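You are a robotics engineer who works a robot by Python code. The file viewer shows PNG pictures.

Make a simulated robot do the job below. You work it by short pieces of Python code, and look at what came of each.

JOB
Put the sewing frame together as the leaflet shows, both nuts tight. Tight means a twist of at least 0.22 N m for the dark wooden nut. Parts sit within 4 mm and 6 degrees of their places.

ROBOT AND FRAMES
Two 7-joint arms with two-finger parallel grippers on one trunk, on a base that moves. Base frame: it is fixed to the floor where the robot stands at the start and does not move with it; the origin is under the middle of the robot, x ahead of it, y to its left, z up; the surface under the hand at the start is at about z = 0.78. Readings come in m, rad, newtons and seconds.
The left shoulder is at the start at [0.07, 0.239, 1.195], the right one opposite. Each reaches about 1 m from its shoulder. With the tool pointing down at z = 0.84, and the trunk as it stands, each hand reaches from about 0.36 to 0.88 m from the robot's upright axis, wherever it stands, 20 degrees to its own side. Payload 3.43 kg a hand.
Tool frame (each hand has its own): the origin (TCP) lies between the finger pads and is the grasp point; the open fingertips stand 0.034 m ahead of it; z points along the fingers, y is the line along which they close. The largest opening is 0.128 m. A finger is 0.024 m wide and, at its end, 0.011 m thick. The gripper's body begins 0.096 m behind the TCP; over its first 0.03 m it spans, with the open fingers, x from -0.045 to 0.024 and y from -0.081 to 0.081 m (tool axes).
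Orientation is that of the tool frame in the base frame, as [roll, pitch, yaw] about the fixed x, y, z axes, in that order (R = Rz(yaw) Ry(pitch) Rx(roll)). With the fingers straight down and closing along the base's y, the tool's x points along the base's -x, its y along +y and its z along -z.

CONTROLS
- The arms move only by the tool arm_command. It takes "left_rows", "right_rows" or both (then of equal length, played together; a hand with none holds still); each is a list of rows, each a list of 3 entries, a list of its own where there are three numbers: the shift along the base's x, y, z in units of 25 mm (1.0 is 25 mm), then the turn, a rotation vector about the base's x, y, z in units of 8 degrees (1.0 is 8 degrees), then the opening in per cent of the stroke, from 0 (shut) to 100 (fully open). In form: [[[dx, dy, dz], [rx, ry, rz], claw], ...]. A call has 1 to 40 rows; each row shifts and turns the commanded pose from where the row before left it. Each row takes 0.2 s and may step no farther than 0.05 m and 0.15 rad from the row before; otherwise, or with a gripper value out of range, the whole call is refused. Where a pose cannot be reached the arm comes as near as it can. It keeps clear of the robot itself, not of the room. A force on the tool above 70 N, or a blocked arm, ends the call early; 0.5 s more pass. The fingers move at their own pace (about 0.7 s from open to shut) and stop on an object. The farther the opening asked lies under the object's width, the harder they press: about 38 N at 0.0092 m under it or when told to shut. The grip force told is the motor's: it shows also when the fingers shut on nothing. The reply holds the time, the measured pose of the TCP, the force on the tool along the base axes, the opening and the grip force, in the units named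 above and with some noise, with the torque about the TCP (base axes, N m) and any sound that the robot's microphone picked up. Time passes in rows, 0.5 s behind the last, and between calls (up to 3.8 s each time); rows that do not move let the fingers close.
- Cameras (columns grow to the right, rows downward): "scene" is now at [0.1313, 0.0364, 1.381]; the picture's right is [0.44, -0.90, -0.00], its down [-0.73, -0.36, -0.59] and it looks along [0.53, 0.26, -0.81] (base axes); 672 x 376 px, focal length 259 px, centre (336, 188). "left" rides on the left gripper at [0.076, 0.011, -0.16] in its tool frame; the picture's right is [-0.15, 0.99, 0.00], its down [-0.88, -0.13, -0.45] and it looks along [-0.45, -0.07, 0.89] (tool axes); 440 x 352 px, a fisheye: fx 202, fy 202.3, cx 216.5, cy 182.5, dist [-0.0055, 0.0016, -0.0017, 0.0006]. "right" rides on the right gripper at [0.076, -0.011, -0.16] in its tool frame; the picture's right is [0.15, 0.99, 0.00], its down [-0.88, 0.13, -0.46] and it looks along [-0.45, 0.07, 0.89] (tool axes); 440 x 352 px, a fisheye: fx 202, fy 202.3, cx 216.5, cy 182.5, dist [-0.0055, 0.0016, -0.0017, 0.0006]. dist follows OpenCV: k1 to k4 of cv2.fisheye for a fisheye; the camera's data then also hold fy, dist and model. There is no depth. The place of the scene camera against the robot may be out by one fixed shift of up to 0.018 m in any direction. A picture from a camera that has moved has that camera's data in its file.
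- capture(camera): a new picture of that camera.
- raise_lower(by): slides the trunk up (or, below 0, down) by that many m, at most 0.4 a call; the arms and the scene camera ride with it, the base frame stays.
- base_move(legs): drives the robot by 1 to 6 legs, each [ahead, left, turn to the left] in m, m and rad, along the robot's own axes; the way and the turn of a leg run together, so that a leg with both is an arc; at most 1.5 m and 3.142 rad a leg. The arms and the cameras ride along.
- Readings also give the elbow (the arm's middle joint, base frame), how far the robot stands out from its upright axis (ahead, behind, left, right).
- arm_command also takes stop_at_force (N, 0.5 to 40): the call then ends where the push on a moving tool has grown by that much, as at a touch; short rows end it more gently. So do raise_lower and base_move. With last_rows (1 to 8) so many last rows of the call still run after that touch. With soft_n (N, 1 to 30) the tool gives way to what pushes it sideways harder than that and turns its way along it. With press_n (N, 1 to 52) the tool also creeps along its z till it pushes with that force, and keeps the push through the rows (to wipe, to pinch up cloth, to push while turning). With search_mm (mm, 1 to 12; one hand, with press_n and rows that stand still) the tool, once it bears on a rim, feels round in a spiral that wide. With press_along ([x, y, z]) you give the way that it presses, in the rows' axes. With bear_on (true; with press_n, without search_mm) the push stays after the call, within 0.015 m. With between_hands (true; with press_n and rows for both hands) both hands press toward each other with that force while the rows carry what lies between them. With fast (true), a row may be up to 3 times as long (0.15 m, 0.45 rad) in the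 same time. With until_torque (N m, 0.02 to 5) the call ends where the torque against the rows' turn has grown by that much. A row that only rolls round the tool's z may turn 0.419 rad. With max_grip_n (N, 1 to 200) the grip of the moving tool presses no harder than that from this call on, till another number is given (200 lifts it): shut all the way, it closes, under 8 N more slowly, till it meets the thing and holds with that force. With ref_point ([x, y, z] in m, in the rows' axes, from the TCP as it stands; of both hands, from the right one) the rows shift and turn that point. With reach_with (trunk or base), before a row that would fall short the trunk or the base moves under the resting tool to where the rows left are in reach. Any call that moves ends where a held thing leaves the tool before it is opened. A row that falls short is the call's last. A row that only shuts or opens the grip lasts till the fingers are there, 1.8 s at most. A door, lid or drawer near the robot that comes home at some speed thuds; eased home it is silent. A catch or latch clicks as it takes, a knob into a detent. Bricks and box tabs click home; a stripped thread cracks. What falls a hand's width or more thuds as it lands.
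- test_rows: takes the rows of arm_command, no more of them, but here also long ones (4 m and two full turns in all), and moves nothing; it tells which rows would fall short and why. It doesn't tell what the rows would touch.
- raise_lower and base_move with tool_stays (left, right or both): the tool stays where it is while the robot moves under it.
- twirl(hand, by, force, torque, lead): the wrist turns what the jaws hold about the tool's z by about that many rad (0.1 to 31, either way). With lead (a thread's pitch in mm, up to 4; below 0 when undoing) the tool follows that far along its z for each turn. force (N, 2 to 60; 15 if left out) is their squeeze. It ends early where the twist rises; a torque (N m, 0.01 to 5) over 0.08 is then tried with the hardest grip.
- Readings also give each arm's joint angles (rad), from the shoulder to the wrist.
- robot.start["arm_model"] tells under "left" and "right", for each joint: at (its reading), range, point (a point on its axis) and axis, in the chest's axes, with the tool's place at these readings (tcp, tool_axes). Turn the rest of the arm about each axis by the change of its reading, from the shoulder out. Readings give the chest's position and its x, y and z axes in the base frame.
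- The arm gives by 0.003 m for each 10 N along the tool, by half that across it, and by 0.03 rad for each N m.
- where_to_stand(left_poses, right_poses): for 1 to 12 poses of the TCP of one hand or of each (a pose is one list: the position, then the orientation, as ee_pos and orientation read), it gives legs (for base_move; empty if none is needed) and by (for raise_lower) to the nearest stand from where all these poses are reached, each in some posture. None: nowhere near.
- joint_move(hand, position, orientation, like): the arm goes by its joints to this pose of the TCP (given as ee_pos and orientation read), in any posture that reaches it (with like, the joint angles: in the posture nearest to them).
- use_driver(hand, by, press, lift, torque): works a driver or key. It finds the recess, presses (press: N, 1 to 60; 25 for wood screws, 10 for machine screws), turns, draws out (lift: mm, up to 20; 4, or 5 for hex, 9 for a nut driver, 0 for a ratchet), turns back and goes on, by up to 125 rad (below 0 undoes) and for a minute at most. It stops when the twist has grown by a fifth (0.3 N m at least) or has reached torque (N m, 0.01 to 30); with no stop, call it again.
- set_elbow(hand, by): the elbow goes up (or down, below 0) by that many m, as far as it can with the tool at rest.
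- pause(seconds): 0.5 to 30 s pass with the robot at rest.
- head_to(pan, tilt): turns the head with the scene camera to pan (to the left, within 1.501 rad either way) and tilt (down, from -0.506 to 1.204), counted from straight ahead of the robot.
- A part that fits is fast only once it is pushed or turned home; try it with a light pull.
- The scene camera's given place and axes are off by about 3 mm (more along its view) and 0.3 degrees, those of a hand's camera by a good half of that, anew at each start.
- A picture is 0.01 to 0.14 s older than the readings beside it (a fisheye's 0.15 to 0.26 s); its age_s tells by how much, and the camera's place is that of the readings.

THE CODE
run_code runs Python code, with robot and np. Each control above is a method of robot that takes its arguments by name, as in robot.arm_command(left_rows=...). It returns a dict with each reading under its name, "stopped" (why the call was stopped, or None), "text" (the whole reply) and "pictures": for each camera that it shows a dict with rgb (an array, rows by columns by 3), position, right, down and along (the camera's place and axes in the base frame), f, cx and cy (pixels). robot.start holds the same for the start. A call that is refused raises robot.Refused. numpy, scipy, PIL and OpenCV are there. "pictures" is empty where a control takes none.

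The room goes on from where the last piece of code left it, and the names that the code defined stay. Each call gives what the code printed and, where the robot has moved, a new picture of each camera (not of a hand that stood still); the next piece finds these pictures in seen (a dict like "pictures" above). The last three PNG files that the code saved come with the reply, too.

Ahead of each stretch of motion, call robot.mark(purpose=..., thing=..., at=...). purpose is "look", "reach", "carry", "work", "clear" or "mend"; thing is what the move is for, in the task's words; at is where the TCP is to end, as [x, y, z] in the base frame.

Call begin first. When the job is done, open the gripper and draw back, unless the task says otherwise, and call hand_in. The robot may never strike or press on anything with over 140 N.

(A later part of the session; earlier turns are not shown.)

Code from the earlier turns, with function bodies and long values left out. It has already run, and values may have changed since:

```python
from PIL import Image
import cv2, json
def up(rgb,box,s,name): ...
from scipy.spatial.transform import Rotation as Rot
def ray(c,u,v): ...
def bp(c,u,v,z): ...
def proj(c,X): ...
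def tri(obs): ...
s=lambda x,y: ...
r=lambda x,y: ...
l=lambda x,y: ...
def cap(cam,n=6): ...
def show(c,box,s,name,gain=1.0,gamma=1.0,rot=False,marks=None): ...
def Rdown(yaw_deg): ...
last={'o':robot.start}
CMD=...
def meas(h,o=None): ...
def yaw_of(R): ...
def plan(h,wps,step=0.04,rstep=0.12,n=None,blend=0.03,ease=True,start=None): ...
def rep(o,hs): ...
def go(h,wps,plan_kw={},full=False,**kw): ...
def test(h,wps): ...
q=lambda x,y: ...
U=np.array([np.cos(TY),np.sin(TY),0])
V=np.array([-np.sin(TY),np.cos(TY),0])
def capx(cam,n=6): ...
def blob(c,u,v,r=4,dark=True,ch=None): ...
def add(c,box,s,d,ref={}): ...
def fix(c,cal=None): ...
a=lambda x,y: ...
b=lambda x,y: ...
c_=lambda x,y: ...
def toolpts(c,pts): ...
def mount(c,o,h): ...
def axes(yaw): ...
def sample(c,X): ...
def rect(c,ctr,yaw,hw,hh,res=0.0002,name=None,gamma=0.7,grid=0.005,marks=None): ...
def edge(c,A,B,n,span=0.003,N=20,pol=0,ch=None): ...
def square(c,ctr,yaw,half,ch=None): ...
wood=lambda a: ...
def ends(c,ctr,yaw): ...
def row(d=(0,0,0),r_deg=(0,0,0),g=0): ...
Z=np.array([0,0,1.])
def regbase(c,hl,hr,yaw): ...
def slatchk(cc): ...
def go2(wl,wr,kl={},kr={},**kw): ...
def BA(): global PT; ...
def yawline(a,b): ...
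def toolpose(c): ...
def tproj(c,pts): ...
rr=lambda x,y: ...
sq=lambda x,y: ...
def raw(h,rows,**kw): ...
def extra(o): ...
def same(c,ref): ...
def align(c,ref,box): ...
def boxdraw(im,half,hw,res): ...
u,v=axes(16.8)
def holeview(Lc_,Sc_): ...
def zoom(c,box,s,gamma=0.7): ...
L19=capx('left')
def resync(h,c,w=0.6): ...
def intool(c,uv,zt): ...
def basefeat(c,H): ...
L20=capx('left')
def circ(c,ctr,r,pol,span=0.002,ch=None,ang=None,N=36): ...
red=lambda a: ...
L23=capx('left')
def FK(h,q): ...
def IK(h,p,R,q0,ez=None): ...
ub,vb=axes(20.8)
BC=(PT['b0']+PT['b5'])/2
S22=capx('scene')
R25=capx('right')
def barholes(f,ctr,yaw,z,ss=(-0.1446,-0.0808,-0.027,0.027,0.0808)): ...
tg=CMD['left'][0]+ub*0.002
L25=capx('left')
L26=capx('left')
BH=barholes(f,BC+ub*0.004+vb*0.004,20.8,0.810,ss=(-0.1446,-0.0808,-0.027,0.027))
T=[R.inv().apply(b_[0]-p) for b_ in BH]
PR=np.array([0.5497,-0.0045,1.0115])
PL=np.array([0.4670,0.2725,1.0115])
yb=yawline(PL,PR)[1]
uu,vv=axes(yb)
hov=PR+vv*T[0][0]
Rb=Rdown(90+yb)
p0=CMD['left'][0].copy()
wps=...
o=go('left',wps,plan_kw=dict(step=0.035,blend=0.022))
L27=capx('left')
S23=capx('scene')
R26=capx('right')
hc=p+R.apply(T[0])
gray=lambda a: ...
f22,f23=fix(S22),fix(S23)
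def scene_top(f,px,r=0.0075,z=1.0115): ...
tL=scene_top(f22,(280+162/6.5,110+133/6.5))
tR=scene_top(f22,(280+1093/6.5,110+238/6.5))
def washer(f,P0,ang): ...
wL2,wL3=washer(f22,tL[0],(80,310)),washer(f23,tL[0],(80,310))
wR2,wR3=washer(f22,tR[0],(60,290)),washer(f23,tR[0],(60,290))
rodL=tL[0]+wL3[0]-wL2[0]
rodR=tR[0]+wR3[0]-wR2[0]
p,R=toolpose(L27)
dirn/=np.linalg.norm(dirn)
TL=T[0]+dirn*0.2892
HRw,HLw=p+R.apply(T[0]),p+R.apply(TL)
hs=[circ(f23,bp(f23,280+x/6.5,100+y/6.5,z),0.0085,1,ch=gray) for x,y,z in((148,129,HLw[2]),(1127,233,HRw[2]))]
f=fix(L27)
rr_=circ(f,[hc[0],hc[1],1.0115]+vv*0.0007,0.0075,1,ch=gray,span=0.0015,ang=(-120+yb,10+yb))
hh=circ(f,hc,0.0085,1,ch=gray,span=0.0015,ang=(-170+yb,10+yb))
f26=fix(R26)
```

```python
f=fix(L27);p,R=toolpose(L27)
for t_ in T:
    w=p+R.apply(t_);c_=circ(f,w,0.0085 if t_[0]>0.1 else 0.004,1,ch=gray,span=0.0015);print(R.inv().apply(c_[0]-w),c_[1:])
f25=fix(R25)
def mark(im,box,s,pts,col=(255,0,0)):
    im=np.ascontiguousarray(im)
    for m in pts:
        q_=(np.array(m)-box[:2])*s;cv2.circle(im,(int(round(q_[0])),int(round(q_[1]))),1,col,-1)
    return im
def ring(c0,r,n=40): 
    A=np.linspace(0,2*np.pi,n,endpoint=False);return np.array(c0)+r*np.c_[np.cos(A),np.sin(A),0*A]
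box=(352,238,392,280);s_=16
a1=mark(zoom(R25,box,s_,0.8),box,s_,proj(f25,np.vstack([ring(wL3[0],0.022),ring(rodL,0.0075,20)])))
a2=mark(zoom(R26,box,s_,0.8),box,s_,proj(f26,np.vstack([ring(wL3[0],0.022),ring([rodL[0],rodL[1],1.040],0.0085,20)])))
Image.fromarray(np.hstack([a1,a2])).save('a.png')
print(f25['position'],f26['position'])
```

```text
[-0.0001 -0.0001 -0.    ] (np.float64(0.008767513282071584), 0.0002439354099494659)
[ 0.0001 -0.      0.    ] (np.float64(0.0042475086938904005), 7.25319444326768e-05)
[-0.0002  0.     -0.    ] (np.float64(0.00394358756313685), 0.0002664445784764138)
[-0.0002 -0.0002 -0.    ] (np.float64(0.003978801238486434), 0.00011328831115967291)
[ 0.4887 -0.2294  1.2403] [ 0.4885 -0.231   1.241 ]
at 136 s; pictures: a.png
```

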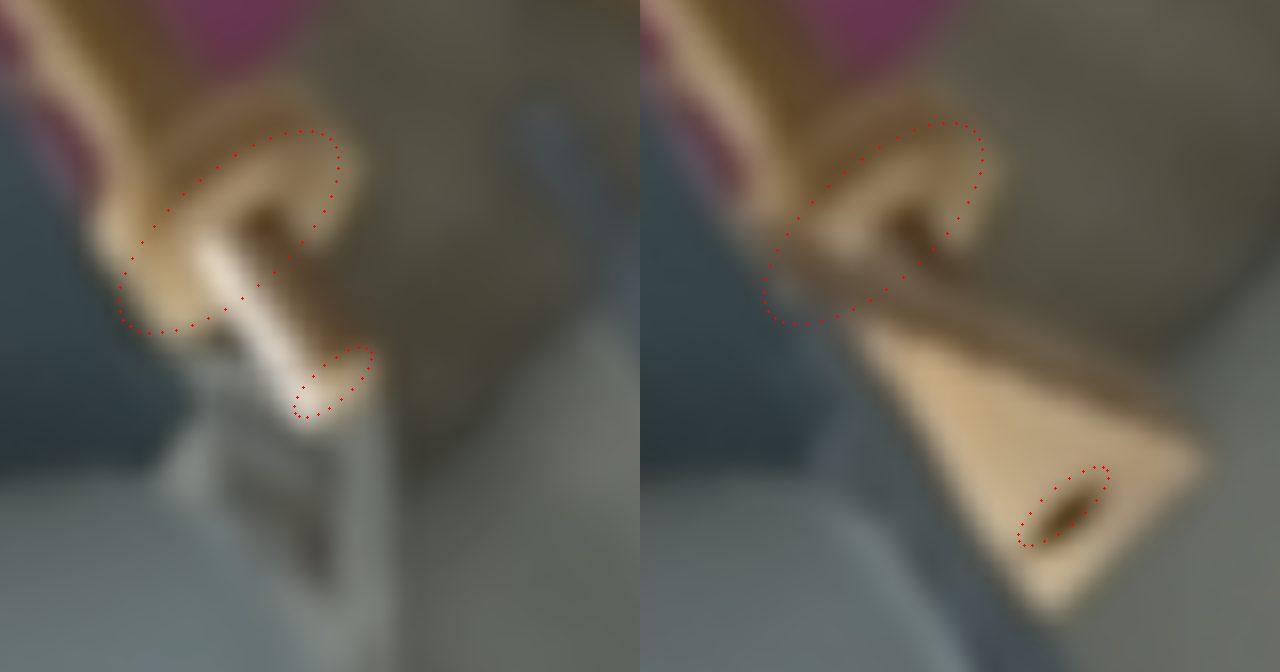

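```python
robot.mark(purpose='carry',thing='crossbar down onto the washers',at=[hov[0],hov[1],1.014])
o=raw('left',[row(-Z*0.003+uu*0.0002)]+[row(-Z*0.003)]*5+[row(-Z*0.005)]*7,stop_at_force=4)
L28=capx('left');S24=capx('scene');R27=capx('right')
f=fix(L28);p,R=toolpose(L28);hc=p+R.apply(T[0])
rect(f,[hc[0],hc[1],1.0115],yb,0.04,0.04,0.00012,'a.png',grid=0.004,gamma=0.6)
show(R27,(340,220,410,290),10,'b.png',gamma=0.7);show(S24,(280,100,480,200),6.5,'c.png',gamma=0.7)
```

```text
t 139.0 stopped: stopped in row 13 (left hand): the force on the tool changed by as much as was asked; the commanded pose now lies on the row's line, as far along as the tool got
left [0.5177 0.1091 1.0164] yaw 107.06 z-axis [-0.0016 -0.0036 -1.    ] F [-0.2, -0.5, 0.3] T [0.0, 0.0, 0.04] open 0.0338 grip 38.1 | cmd err [0. 0. 0.]
at 139 s; pictures: scene, left, a.png, b.png, c.png
```

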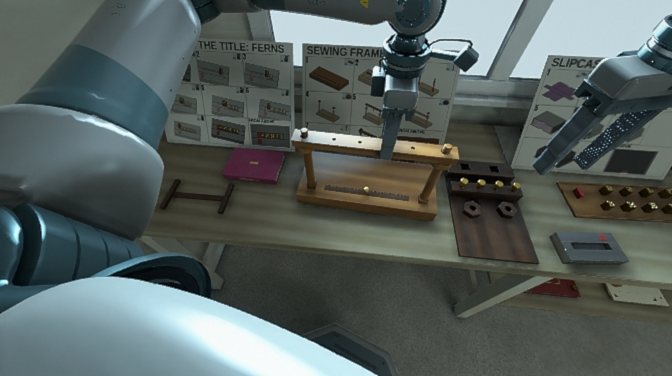

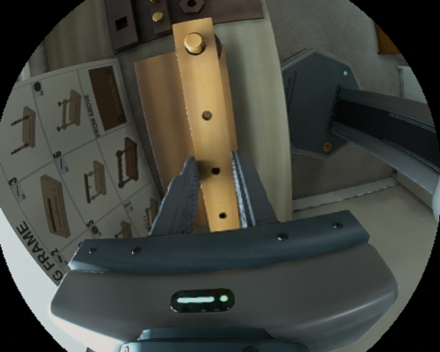

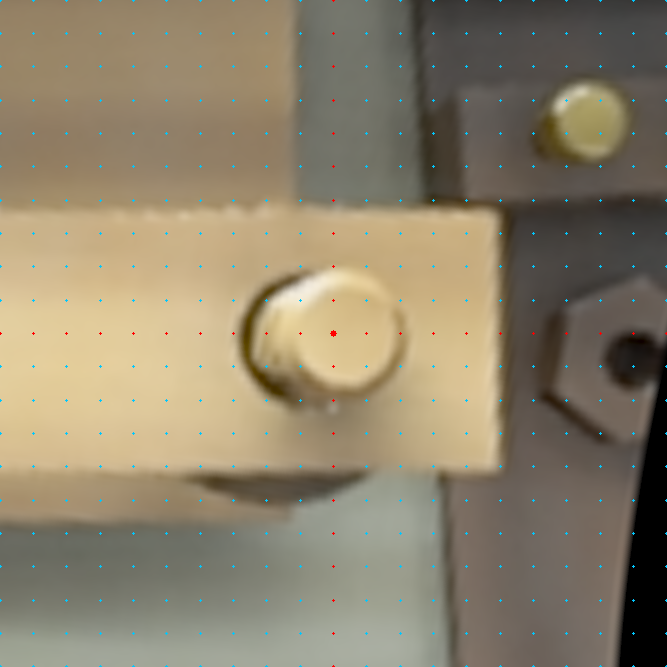

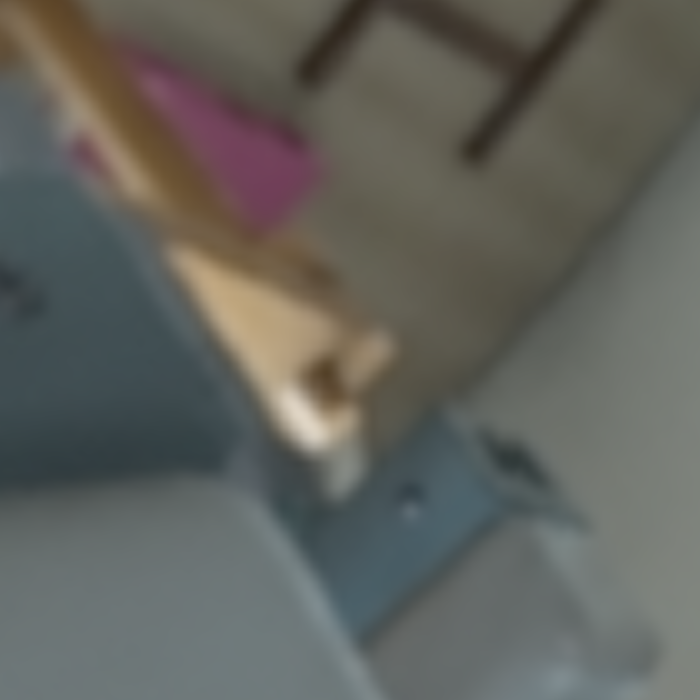

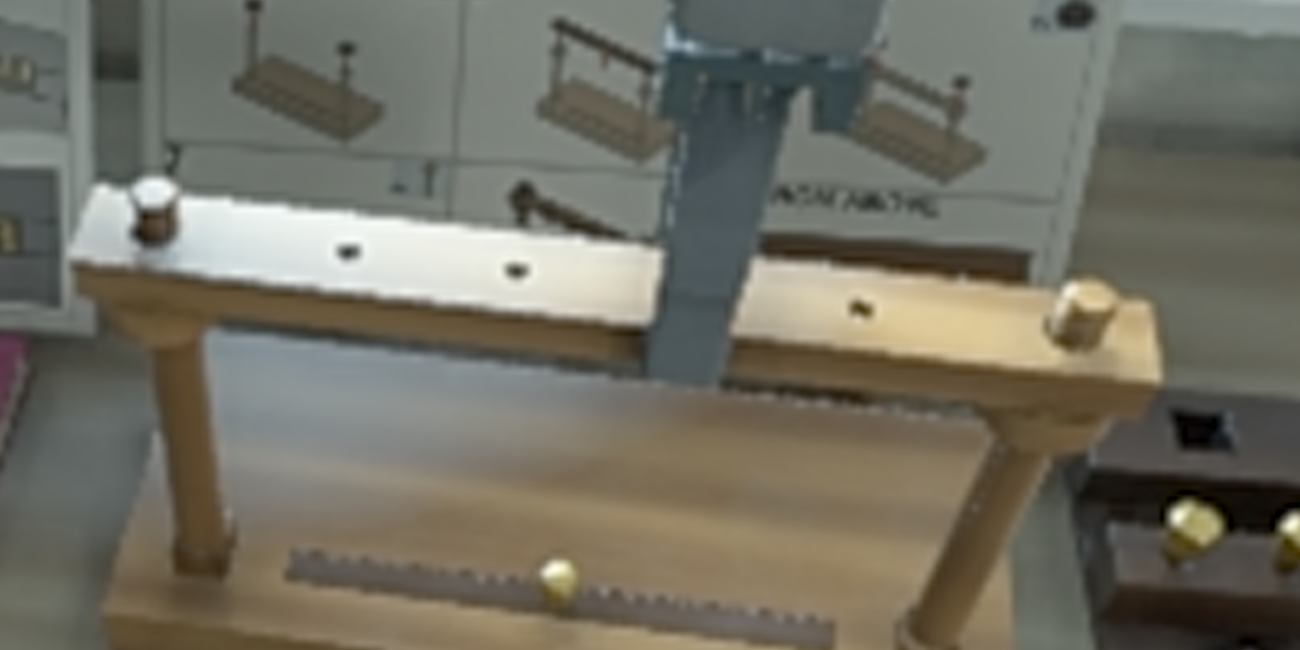

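```python
qL=np.array(last['o']['left_joint angles'])
for uu_,vv_ in((0.51,0.32),(0.56,0.33),(0.58,0.33)):
    q_=IK('left',U*uu_+V*vv_+Z*1.03,Rdown(20),np.array([1.4,1.5,-1.3,2.2,-1.5,1.6,-2.0]),ez=1.24);print(uu_,vv_,FK('left',q_)[2][3]@V)
wait=U*0.57+V*0.33+Z*1.03
robot.mark(purpose='clear',thing='crossbar',at=wait.tolist())
o=raw('left',[row(g=45)])
CMD['left'][0]=np.array([0.5172,0.108,1.0162]);p0=CMD['left'][0].copy()
N1=PT['n1'].copy();hov=np.array([N1[0],N1[1],0.865])
robot.mark(purpose='reach',thing='first nut (left hand draws aside)',at=hov.tolist())
o=go2([(p0+Z*0.065,None,None),(U*0.55+V*0.20+Z*1.08,Rdown(45),None),(wait,Rdown(20),None)],[([N1[0],N1[1]-0.02,1.0],Rdown(8.5),None),([N1[0],N1[1]-0.004,0.90],None,None),(hov,None,None)],kl=dict(blend=0.025),kr=dict(blend=0.02))
R28=capx('right');f=fix(R28);ni=circ(f,N1,0.008,1,ch=red);p,R=toolpose(R28);print(ni,p,ni[0]-p)
rect(f,ni[0],yaw_of(R),0.045,0.045,0.0001,'a.png',grid=0.01,gamma=0.6)
L29=capx('left');S25=capx('scene');show(L29,(0,120,140,260),7,'b.png',gamma=0.7);show(L20,(40,195,75,230),28,'c.png',gamma=0.7)
```

```text
0.51 0.32 0.5946611086117055
0.56 0.33 0.5838992113525054
0.58 0.33 0.5772113958500342
t 139.5 stopped: None
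left [0.5168 0.1079 1.0163] yaw 107.06 z-axis [-0.0016 -0.0036 -1.    ] F [0.0, 0.0, -0.9] T [-0.05, -0.03, 0.02] open 0.0579 grip 0.0 | cmd err [-0.0009 -0.0012 -0.0001]
t 144.2 stopped: None
left [0.4216 0.5054 1.0312] yaw 19.57 z-axis [ 0.0056 -0.0039 -1.    ] F [-0.5, 0.0, -0.3] T [-0.03, 0.0, 0.03] open 0.0579 grip 0.1 | cmd err [-0.0012  0.0003  0.0012]
right [ 0.5945 -0.1322  0.8663] yaw 8.69 z-axis [-0.0011  0.0004 -1.    ] F [0.3, -0.4, -0.4] T [0.0, 0.01, 0.0] open 0.0644 grip 0.1 | cmd err [-0.0015 -0.0014  0.0013]
elbows [0.1251, 0.6644, 1.2013] v 0.582 [0.4485, -0.4404, 1.1365]
(array([ 0.5956, -0.1285,  0.8045]), np.float64(0.008165395494705989), 0.0002070830152221178) [ 0.5962 -0.1313  0.8645] [-0.0006  0.0028 -0.06  ]
at 144 s; pictures: scene, right, left, a.png, b.png, c.png
```

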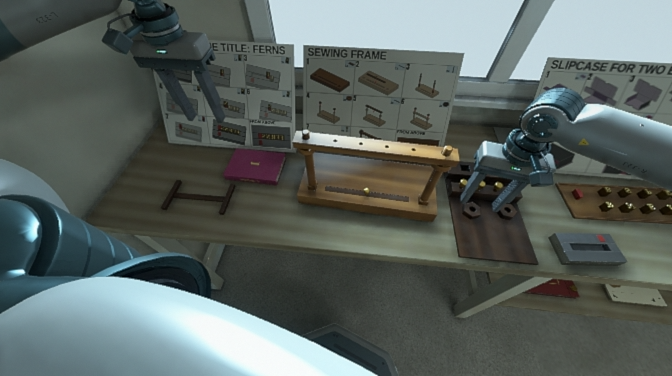

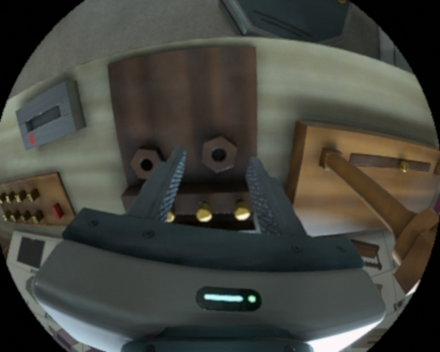

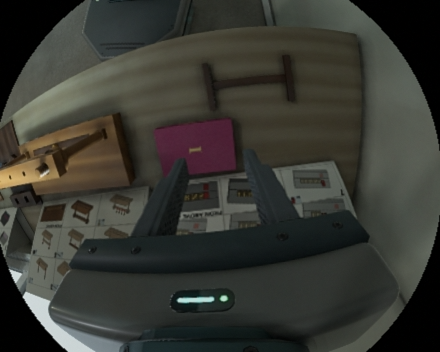

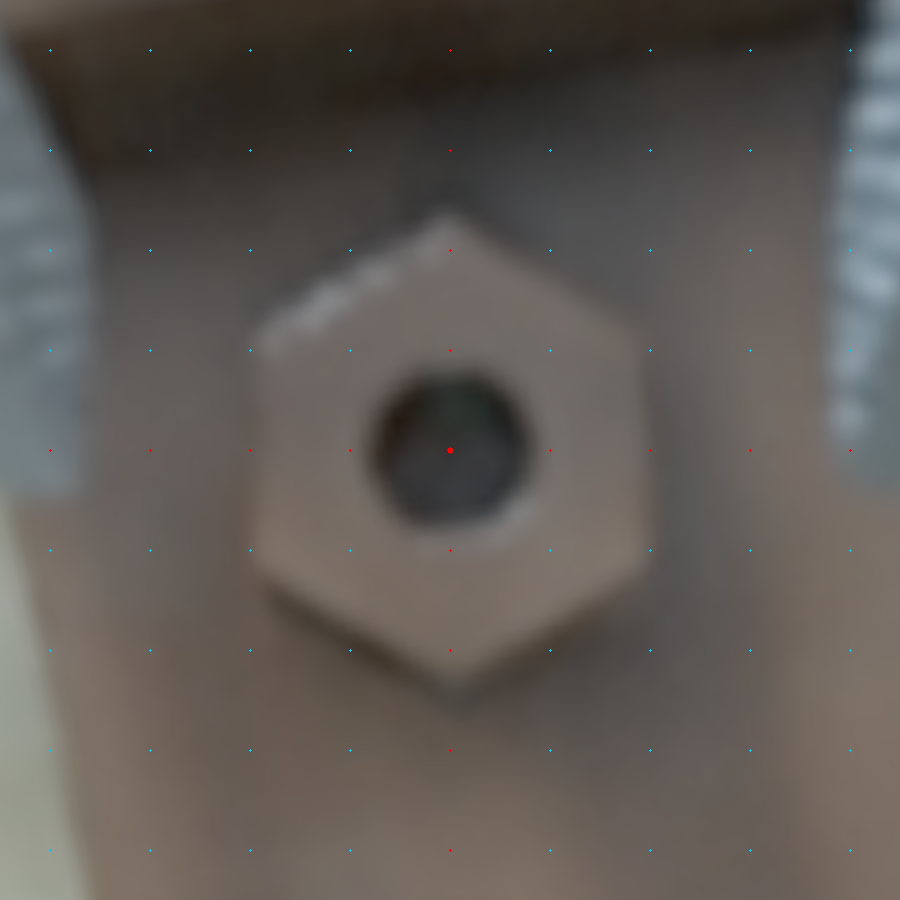

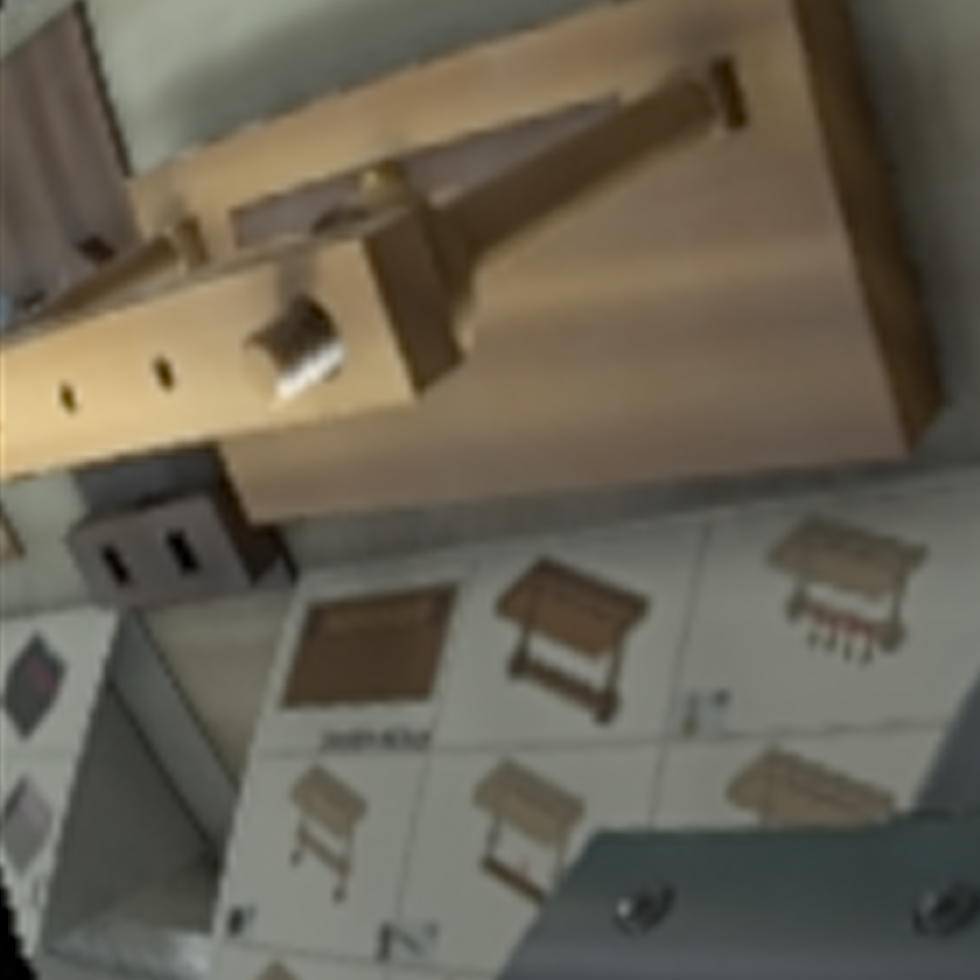

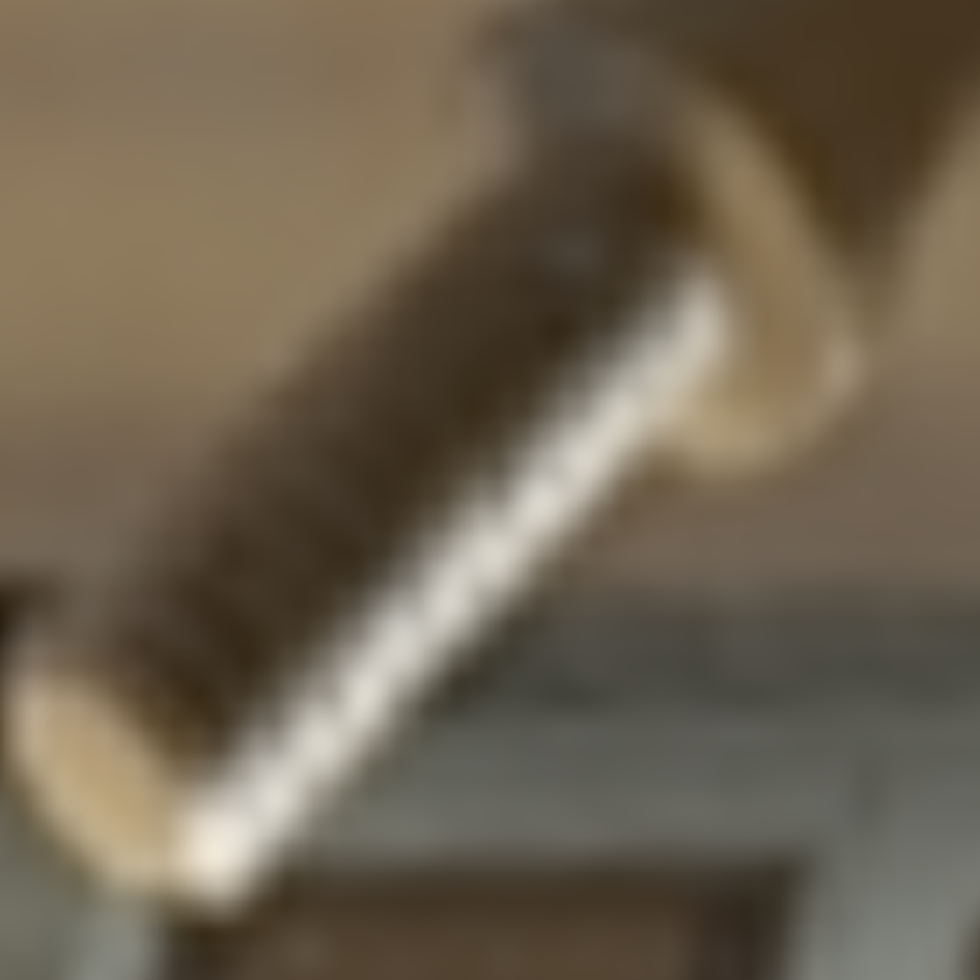

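```python
for cc in (L19,L20,L23):
    f_=fix(cc);zs_=np.arange(0.982,1.009,0.0002);P0=np.array([0.4675,0.2697,0]);dn=(f_['position']-P0)*[1,1,0];dn/=np.linalg.norm(dn)
    sp=0
    for a_ in (-40,-20,0,20):
        n_=Rot.from_euler('z',a_,degrees=True).apply(dn)
        g_=sample(f_,(P0+n_*0.0075+zs_[:,None]*Z)[None]).mean(2)[0];g_=g_-np.polyval(np.polyfit(zs_-1,g_,3),zs_-1)
        per=np.arange(2.4,7,0.1);sp=sp+np.array([abs((g_*np.hanning(len(g_))*np.exp(2j*np.pi*zs_/(p_*1e-3))).sum()) for p_ in per])
    print('pitch',per[np.argmax(sp)],(sp/sp.max()).round(1)[::3])
resync('right',R28)
tg=CMD['right'][0]+(ni[0]-p)*[1,1,0]+u*0.0003;tg[2]=0.8255
robot.mark(purpose='reach',thing='first nut',at=tg.tolist())
o=go('right',[(tg+Z*0.018,None,46),(tg,None,None)],plan_kw=dict(step=0.013,blend=0.006),stop_at_force=6)
R29=capx('right');f=fix(R29);w2_=circ(f,ni[0],0.008,1,ch=red);p,R=toolpose(R29);print(w2_,p,w2_[0]-p)
assert not o['stopped'] and np.linalg.norm((w2_[0]-p)[:2])<0.003 and w2_[2]<0.0005
o=raw('right',[row(g=0)],max_grip_n=25)
R30=capx('right');f=fix(R30);p,R=toolpose(R30);wc=circ(f,p+R.apply([0,0,0.0215]),0.008,1,ch=red);NT=R.inv().apply(wc[0]-p);print(wc,'nut in tool',NT)
Image.fromarray(np.hstack([zoom(c,(175,125,260,205),8) for c in (R29,R30)])).save('a.png')
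```

```text
pitch 6.200000000000003 [0.3 0.1 0.  0.2 0.6 0.9 0.9 0.8 0.8 0.8 0.9 1.  1.  1.  1.  0.9]
pitch 6.900000000000004 [0.4 0.1 0.1 0.2 0.6 0.8 0.7 0.5 0.3 0.3 0.4 0.5 0.7 0.8 0.9 1. ]
pitch 6.800000000000004 [0.3 0.2 0.1 0.3 0.7 0.9 0.9 0.8 0.7 0.7 0.8 0.8 0.9 1.  1.  1. ]
t 146.4 stopped: None
right [ 0.5962 -0.1294  0.826 ] yaw 8.69 z-axis [-0.0036 -0.0032 -1.    ] F [0.1, -0.6, -0.1] T [-0.01, -0.02, 0.01] open 0.0585 grip 0.0 | cmd err [ 0.0009 -0.0009  0.0005]
(array([ 0.5951, -0.1295,  0.8045]), np.float64(0.008217998009459163), 9.904806007588073e-05) [ 0.5965 -0.1297  0.8241] [-0.0014  0.0003 -0.0197]
t 147.5 stopped: None
right [ 0.5965 -0.1295  0.8258] yaw 8.80 z-axis [-0.0027 -0.002  -1.    ] F [-0.5, 0.0, -0.1] T [-0.01, 0.02, 0.0] open 0.0393 grip 22.5 | cmd err [ 0.0012 -0.001   0.0003]
(array([ 0.5964, -0.1292,  0.8031]), np.float64(0.008371820339776691), 0.00011465255580840208) nut in tool [0.0001 0.0004 0.0215]
at 148 s; pictures: scene, right, a.png
```

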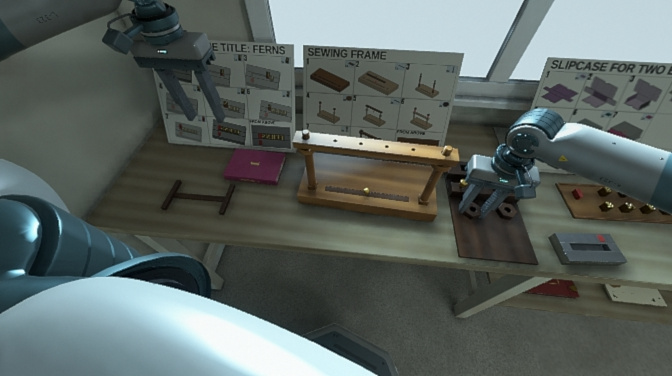

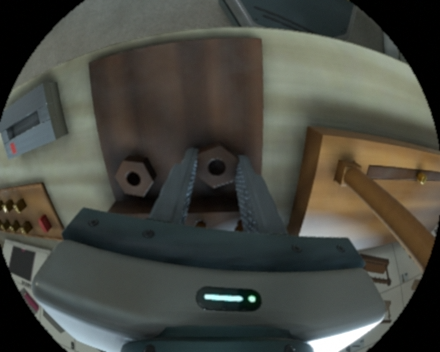

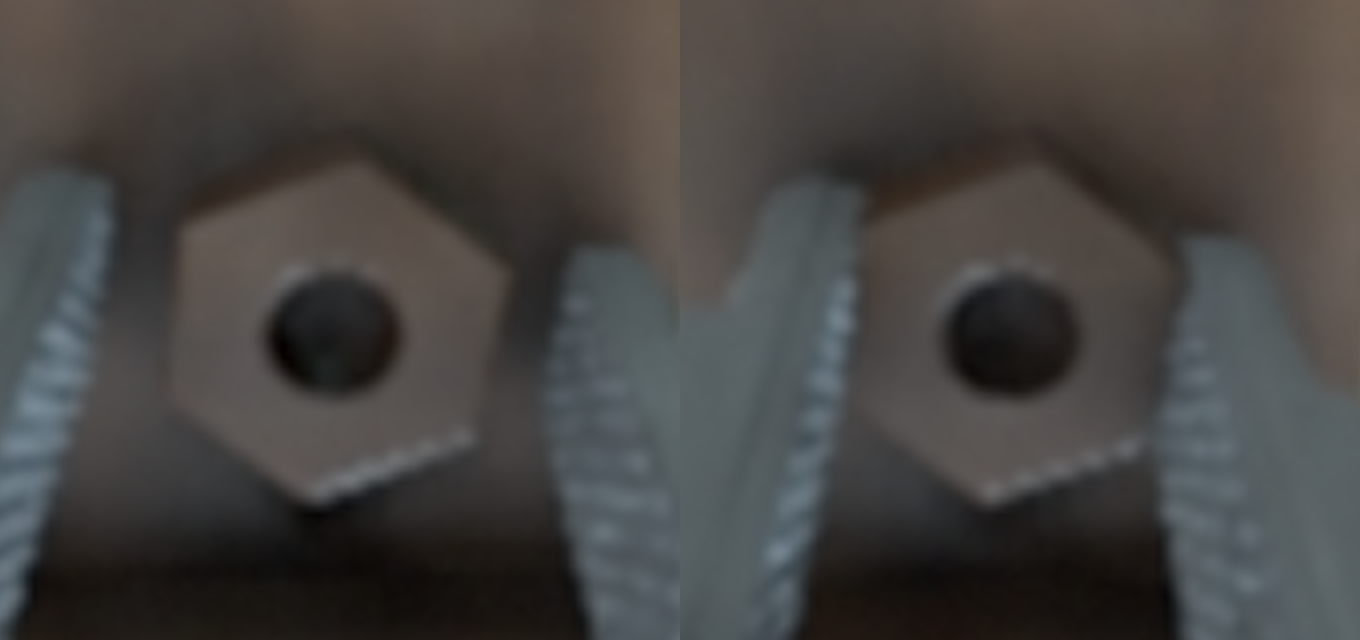

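```python
Rh=Rdown(77);PL=np.array([0.4675,0.2728,1.0115]);hov=PL+Z*(0.018+0.006)-Rh.apply(NT);print(hov)
p0=CMD['right'][0].copy()
wps=[(p0+Z*0.06+[0,-0.006,0],None,None),(p0+Z*0.21+[0,-0.008,0],None,None),([0.58,-0.085,1.085],Rdown(20),None),([hov[0]+0.005,hov[1]-0.02,1.085],Rh,None),(hov,None,None)]
print(robot.test_rows(right_rows=plan('right',wps,step=0.04,blend=0.022)[0])['text'])
robot.mark(purpose='carry',thing='first nut to the left post',at=hov.tolist())
o=go('right',wps,plan_kw=dict(step=0.04,blend=0.022));print(o['right_joint angles'])
R31=capx('right');S26=capx('scene');L30=capx('left')
f=fix(R31);p,R=toolpose(R31);ctr=p+R.apply(NT)
rect(f,[ctr[0],ctr[1],1.0115],77,0.04,0.04,0.0001,'a.png',grid=0.004,gamma=0.7)
show(S26,(285,110,330,165),16,'b.png',gamma=0.7);show(L30,(5,140,75,210),13,'c.png',gamma=0.7)
```

```text
[0.4679 0.2728 1.057 ]
every row is in reach
t 151.9 stopped: None
right [0.4697 0.2726 1.0567] yaw 77.04 z-axis [ 0.0038 -0.004  -1.    ] F [-0.4, -0.1, 0.6] T [-0.01, 0.01, -0.02] open 0.0393 grip 21.3 | cmd err [ 0.0018 -0.0002 -0.0003]
[1.695, -0.34, -1.435, 1.299, -1.489, 1.693, -2.834]
at 152 s; pictures: scene, right, a.png, b.png, c.png
```

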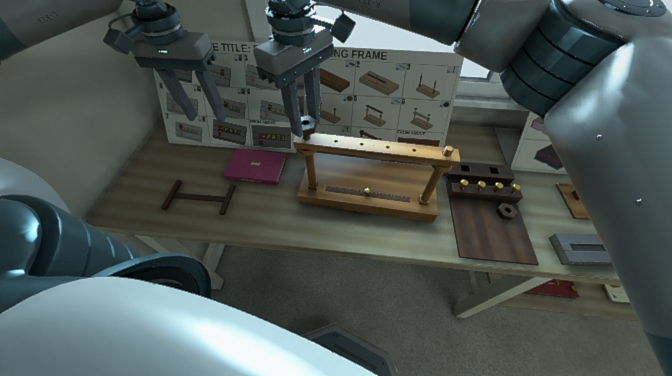

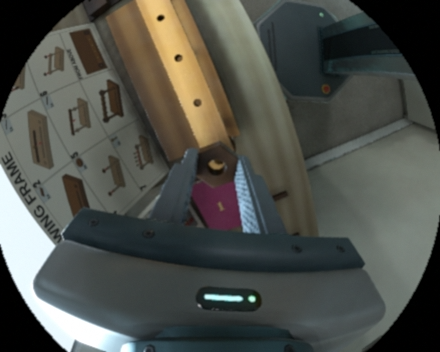

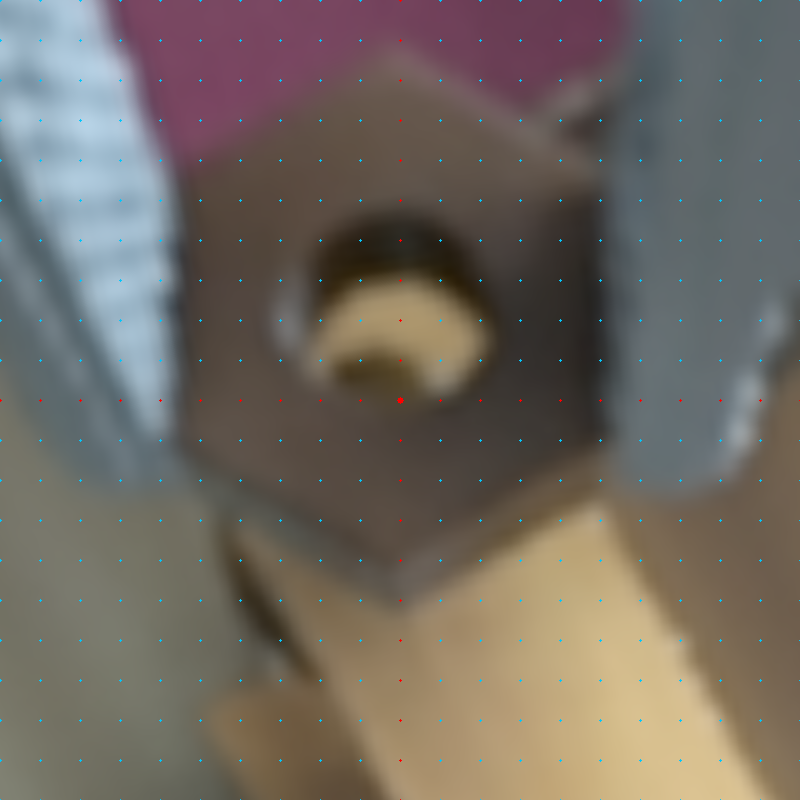

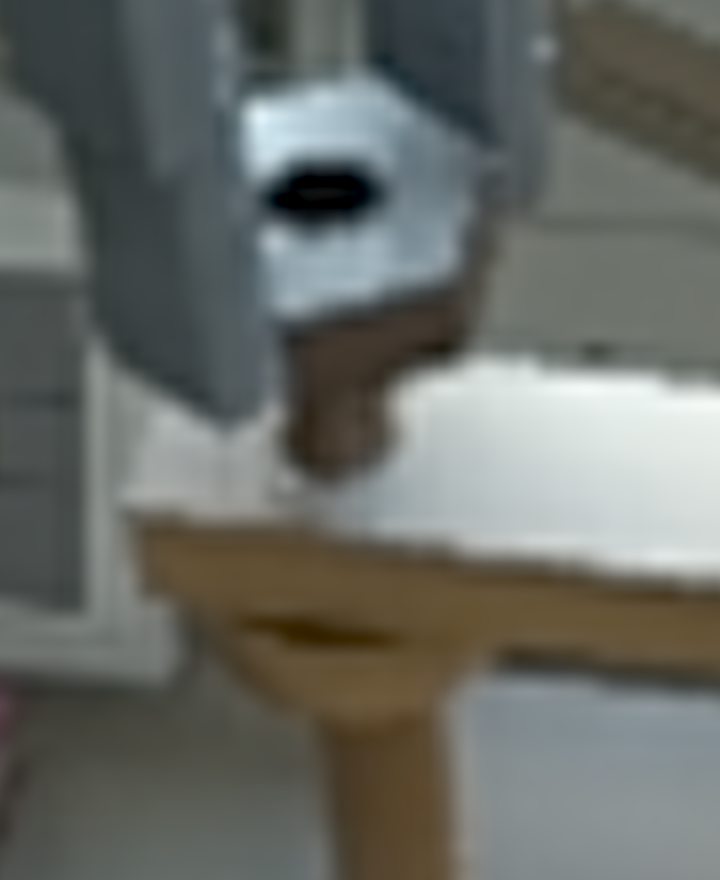

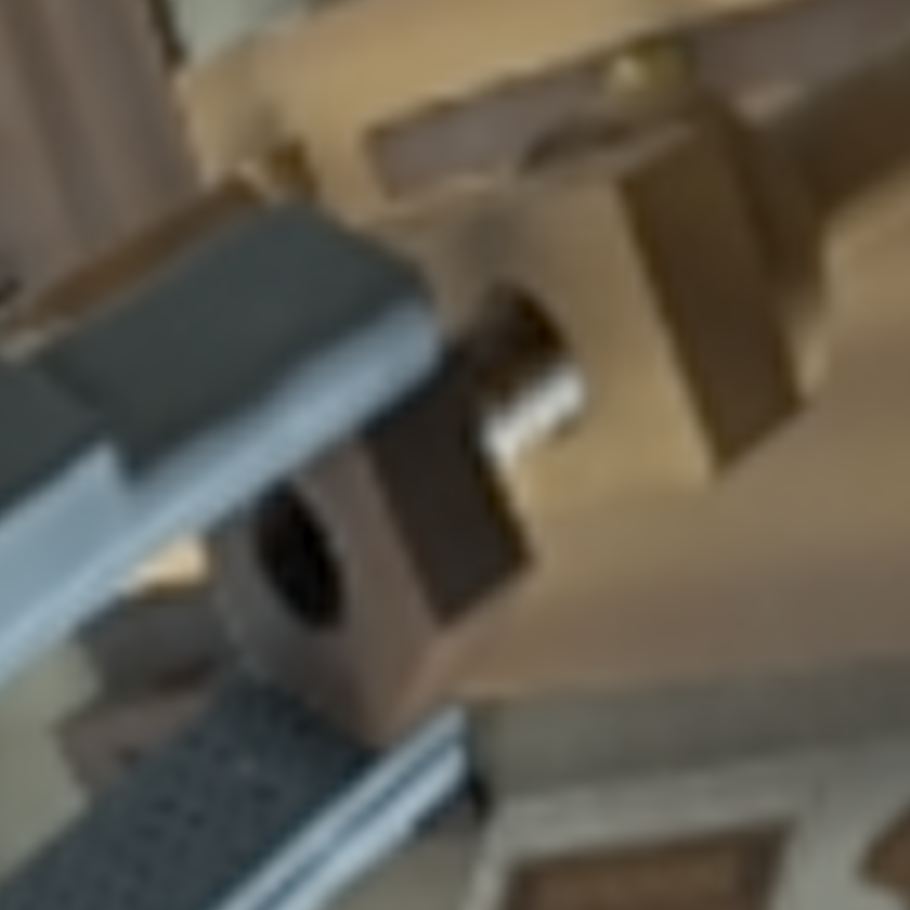

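```python
f=fix(R31);p,R=toolpose(R31);ctr=p+R.apply(NT)
BCt=np.array([0.5085,0.134,0.9965])
for zb in (0.995,0.9965,0.998):
    BH=barholes(f,BCt,16.8,zb,ss=(-0.027,0.027,0.0808));d=BH[2][0]-BH[0][0];L_=np.linalg.norm(d);d/=L_
    print(zb,L_,yawline(BH[2][0],BH[0][0]),'rod - nut',BH[2][0]+d*0.0638-ctr)
f30,f26=fix(L30),fix(S26)
nt=tri([(f30,5+298/13,140+555/13),(f26,285+322/16,110+193/16)]);print('nut top',nt)
rt=tri([(fix(L29),262/7,120+372/7),(fix(S25),*blob(S25,305,132.5,6,dark=False))]);print('rod top',rt)
show(S25,(285,110,330,165),16,'b.png',gamma=1.2,marks=[proj(fix(S25),rt[0])]);show(L29,(5,140,75,210),13,'c.png',gamma=0.7,marks=[proj(fix(L29),rt[0])])
```

```text
0.995 0.1090804297687109 (0.1091, 16.8) rod - nut [-0.0021 -0.0006 -0.0393]
0.9965 0.10834708546623663 (0.1083, 16.8) rod - nut [-0.0023 -0.0007 -0.0378]
0.998 0.10761164760855352 (0.1076, 16.8) rod - nut [-0.0024 -0.0008 -0.0363]
nut top (array([0.4705, 0.2714, 1.0349]), [array([ 0.2, -0.5]), array([ 0.1, -0.3])])
rod top (array([0.4661, 0.2717, 1.0123]), [array([ 0.5, -1.6]), array([ 0.4, -1. ])])
at 152 s; pictures: b.png, c.png
```

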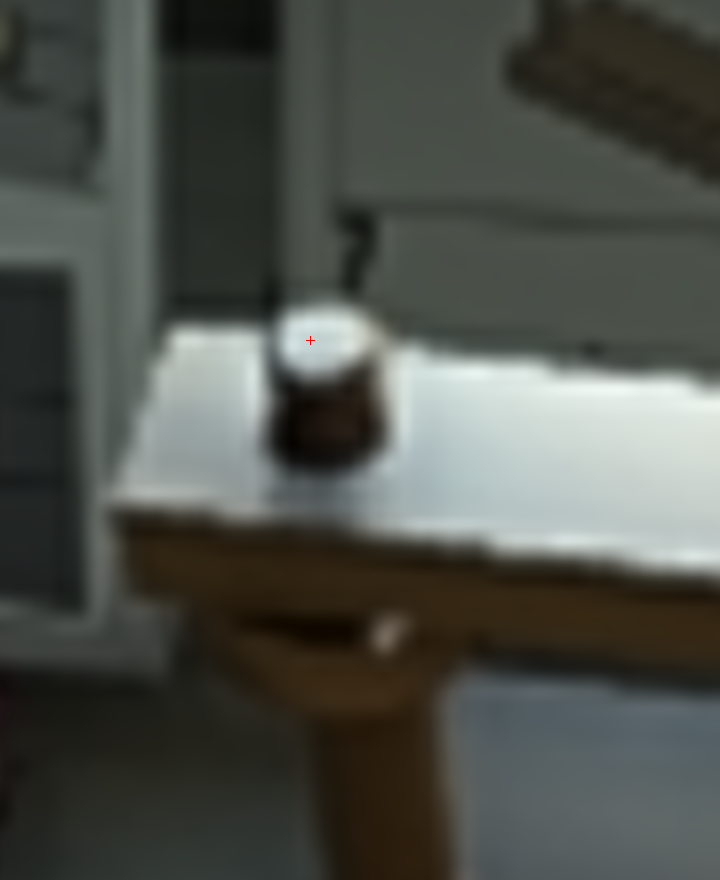

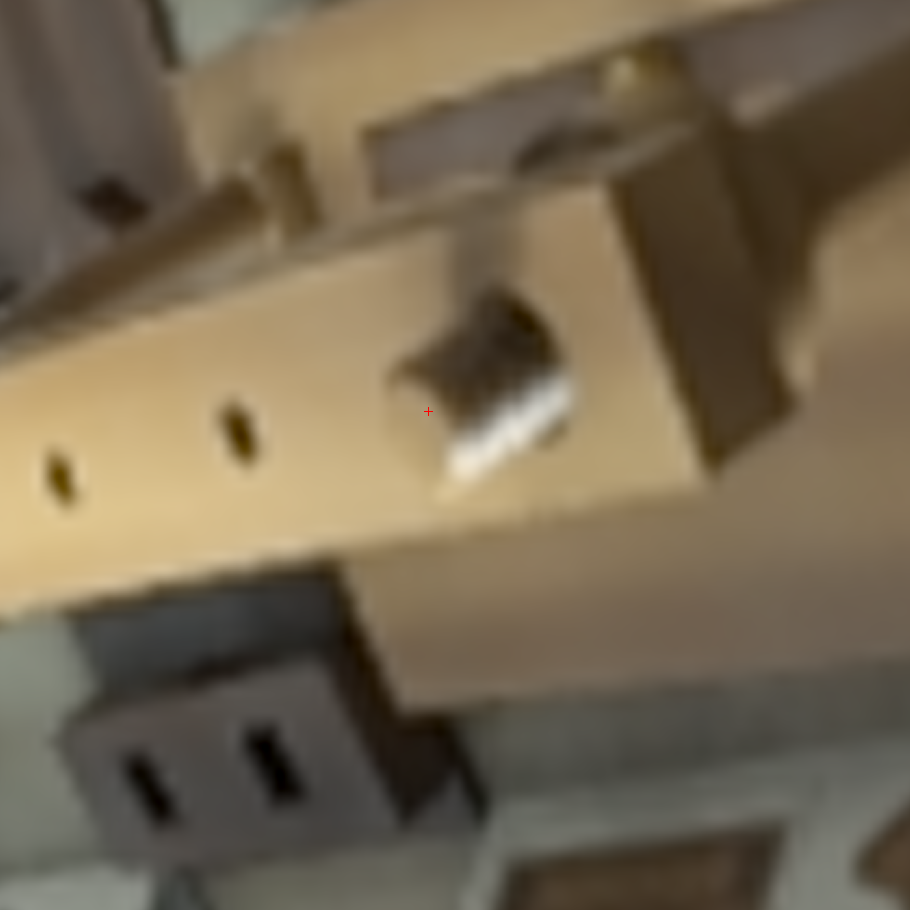

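```python
d=np.array([-0.0024,-0.0010,0])
robot.mark(purpose='carry',thing='first nut onto the left rod',at=[0.4665,0.272,1.049])
o=raw('right',[row(d*0.6-Z*0.001),row(d*0.4-Z*0.0015)]+[row(-Z*0.002)]*7,stop_at_force=4)
R32=capx('right');S27=capx('scene');L31=capx('left')
f=fix(R32);p,R=toolpose(R32);ctr=p+R.apply(NT);print(p)
BH=barholes(f,BCt,16.8,0.9965,ss=(-0.027,0.027,0.0808));d=BH[2][0]-BH[0][0];L_=np.linalg.norm(d);d/=L_;print(L_,'rod - nut',BH[2][0]+d*0.0638-ctr)
rect(f,[ctr[0],ctr[1],1.0115],77,0.04,0.04,0.00012,'a.png',grid=0.004,gamma=0.7)
show(L31,(5,140,75,210),11,'c.png',gamma=0.7)
```

```text
t 153.6 stopped: stopped in row 6 (right hand): the force on the tool changed by as much as was asked; the commanded pose now lies on the row's line, as far along as the tool got
right [0.4678 0.2719 1.0497] yaw 77.04 z-axis [ 0.0019 -0.0035 -1.    ] F [0.6, -0.3, 1.0] T [0.05, 0.02, 0.01] open 0.0393 grip 22.1 | cmd err [0. 0. 0.]
[0.4697 0.2711 1.0482]
0.10816576818702708 rod - nut [ 0.0001 -0.0005 -0.0302]
at 154 s; pictures: scene, right, a.png, c.png
```

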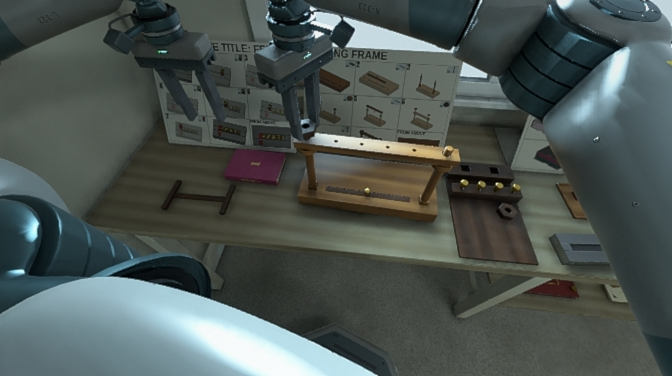

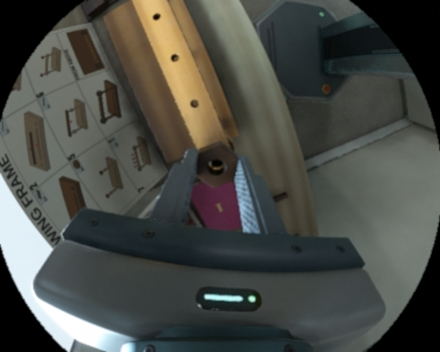

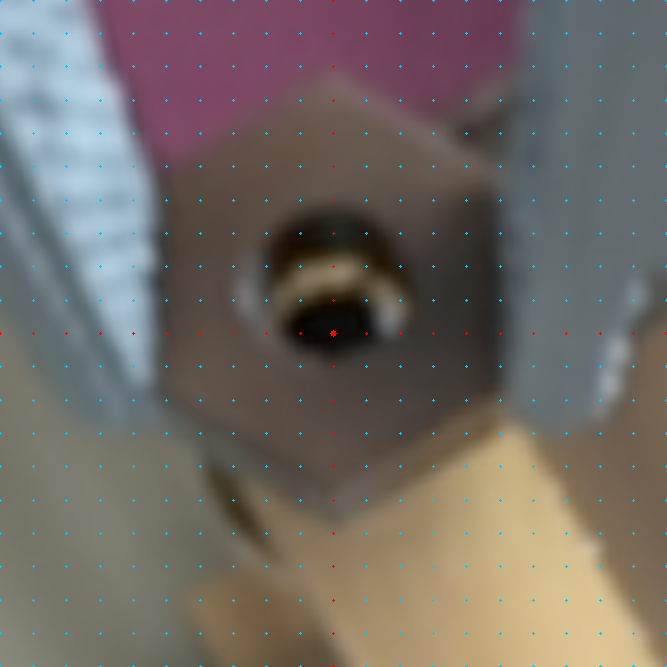

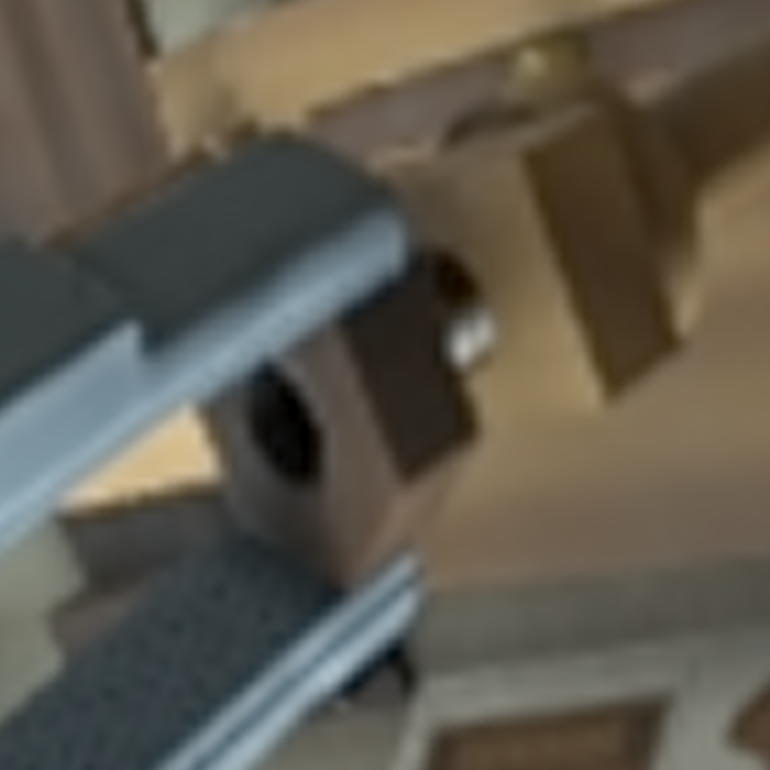

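```python
robot.mark(purpose='work',thing='first nut, screwed on',at=[0.4675,0.272,1.035])
rows=[row()]+[row(r_deg=-Z*a_) for a_ in [10]+[20]*14+[10]]
o=raw('right',rows,press_n=5,until_torque=0.15);print(o['right_joint angles'])
R33=capx('right');S28=capx('scene');L32=capx('left')
f=fix(R33);p,R=toolpose(R33);ctr=p+R.apply(NT);print(p)
rect(f,[ctr[0],ctr[1],1.0115],yaw_of(R),0.04,0.04,0.00012,'a.png',grid=0.004,gamma=0.7)
show(L32,(5,140,75,210),11,'c.png',gamma=0.7);show(S28,(285,110,330,165),14,'b.png',gamma=0.7)
```

```text
t 158.4 stopped: None
right [0.4664 0.2729 1.0461] yaw 137.09 z-axis [ 0.0061 -0.0008 -1.    ] F [-0.4, -0.6, 2.2] T [-0.02, -0.02, 0.04] open 0.0393 grip 22.0 | cmd err [0. 0. 0.]
[1.892, -0.339, -1.688, 1.316, -1.229, 1.436, 2.363]
[0.4669 0.2728 1.045 ]
at 158 s; pictures: scene, right, a.png, c.png, b.png
```

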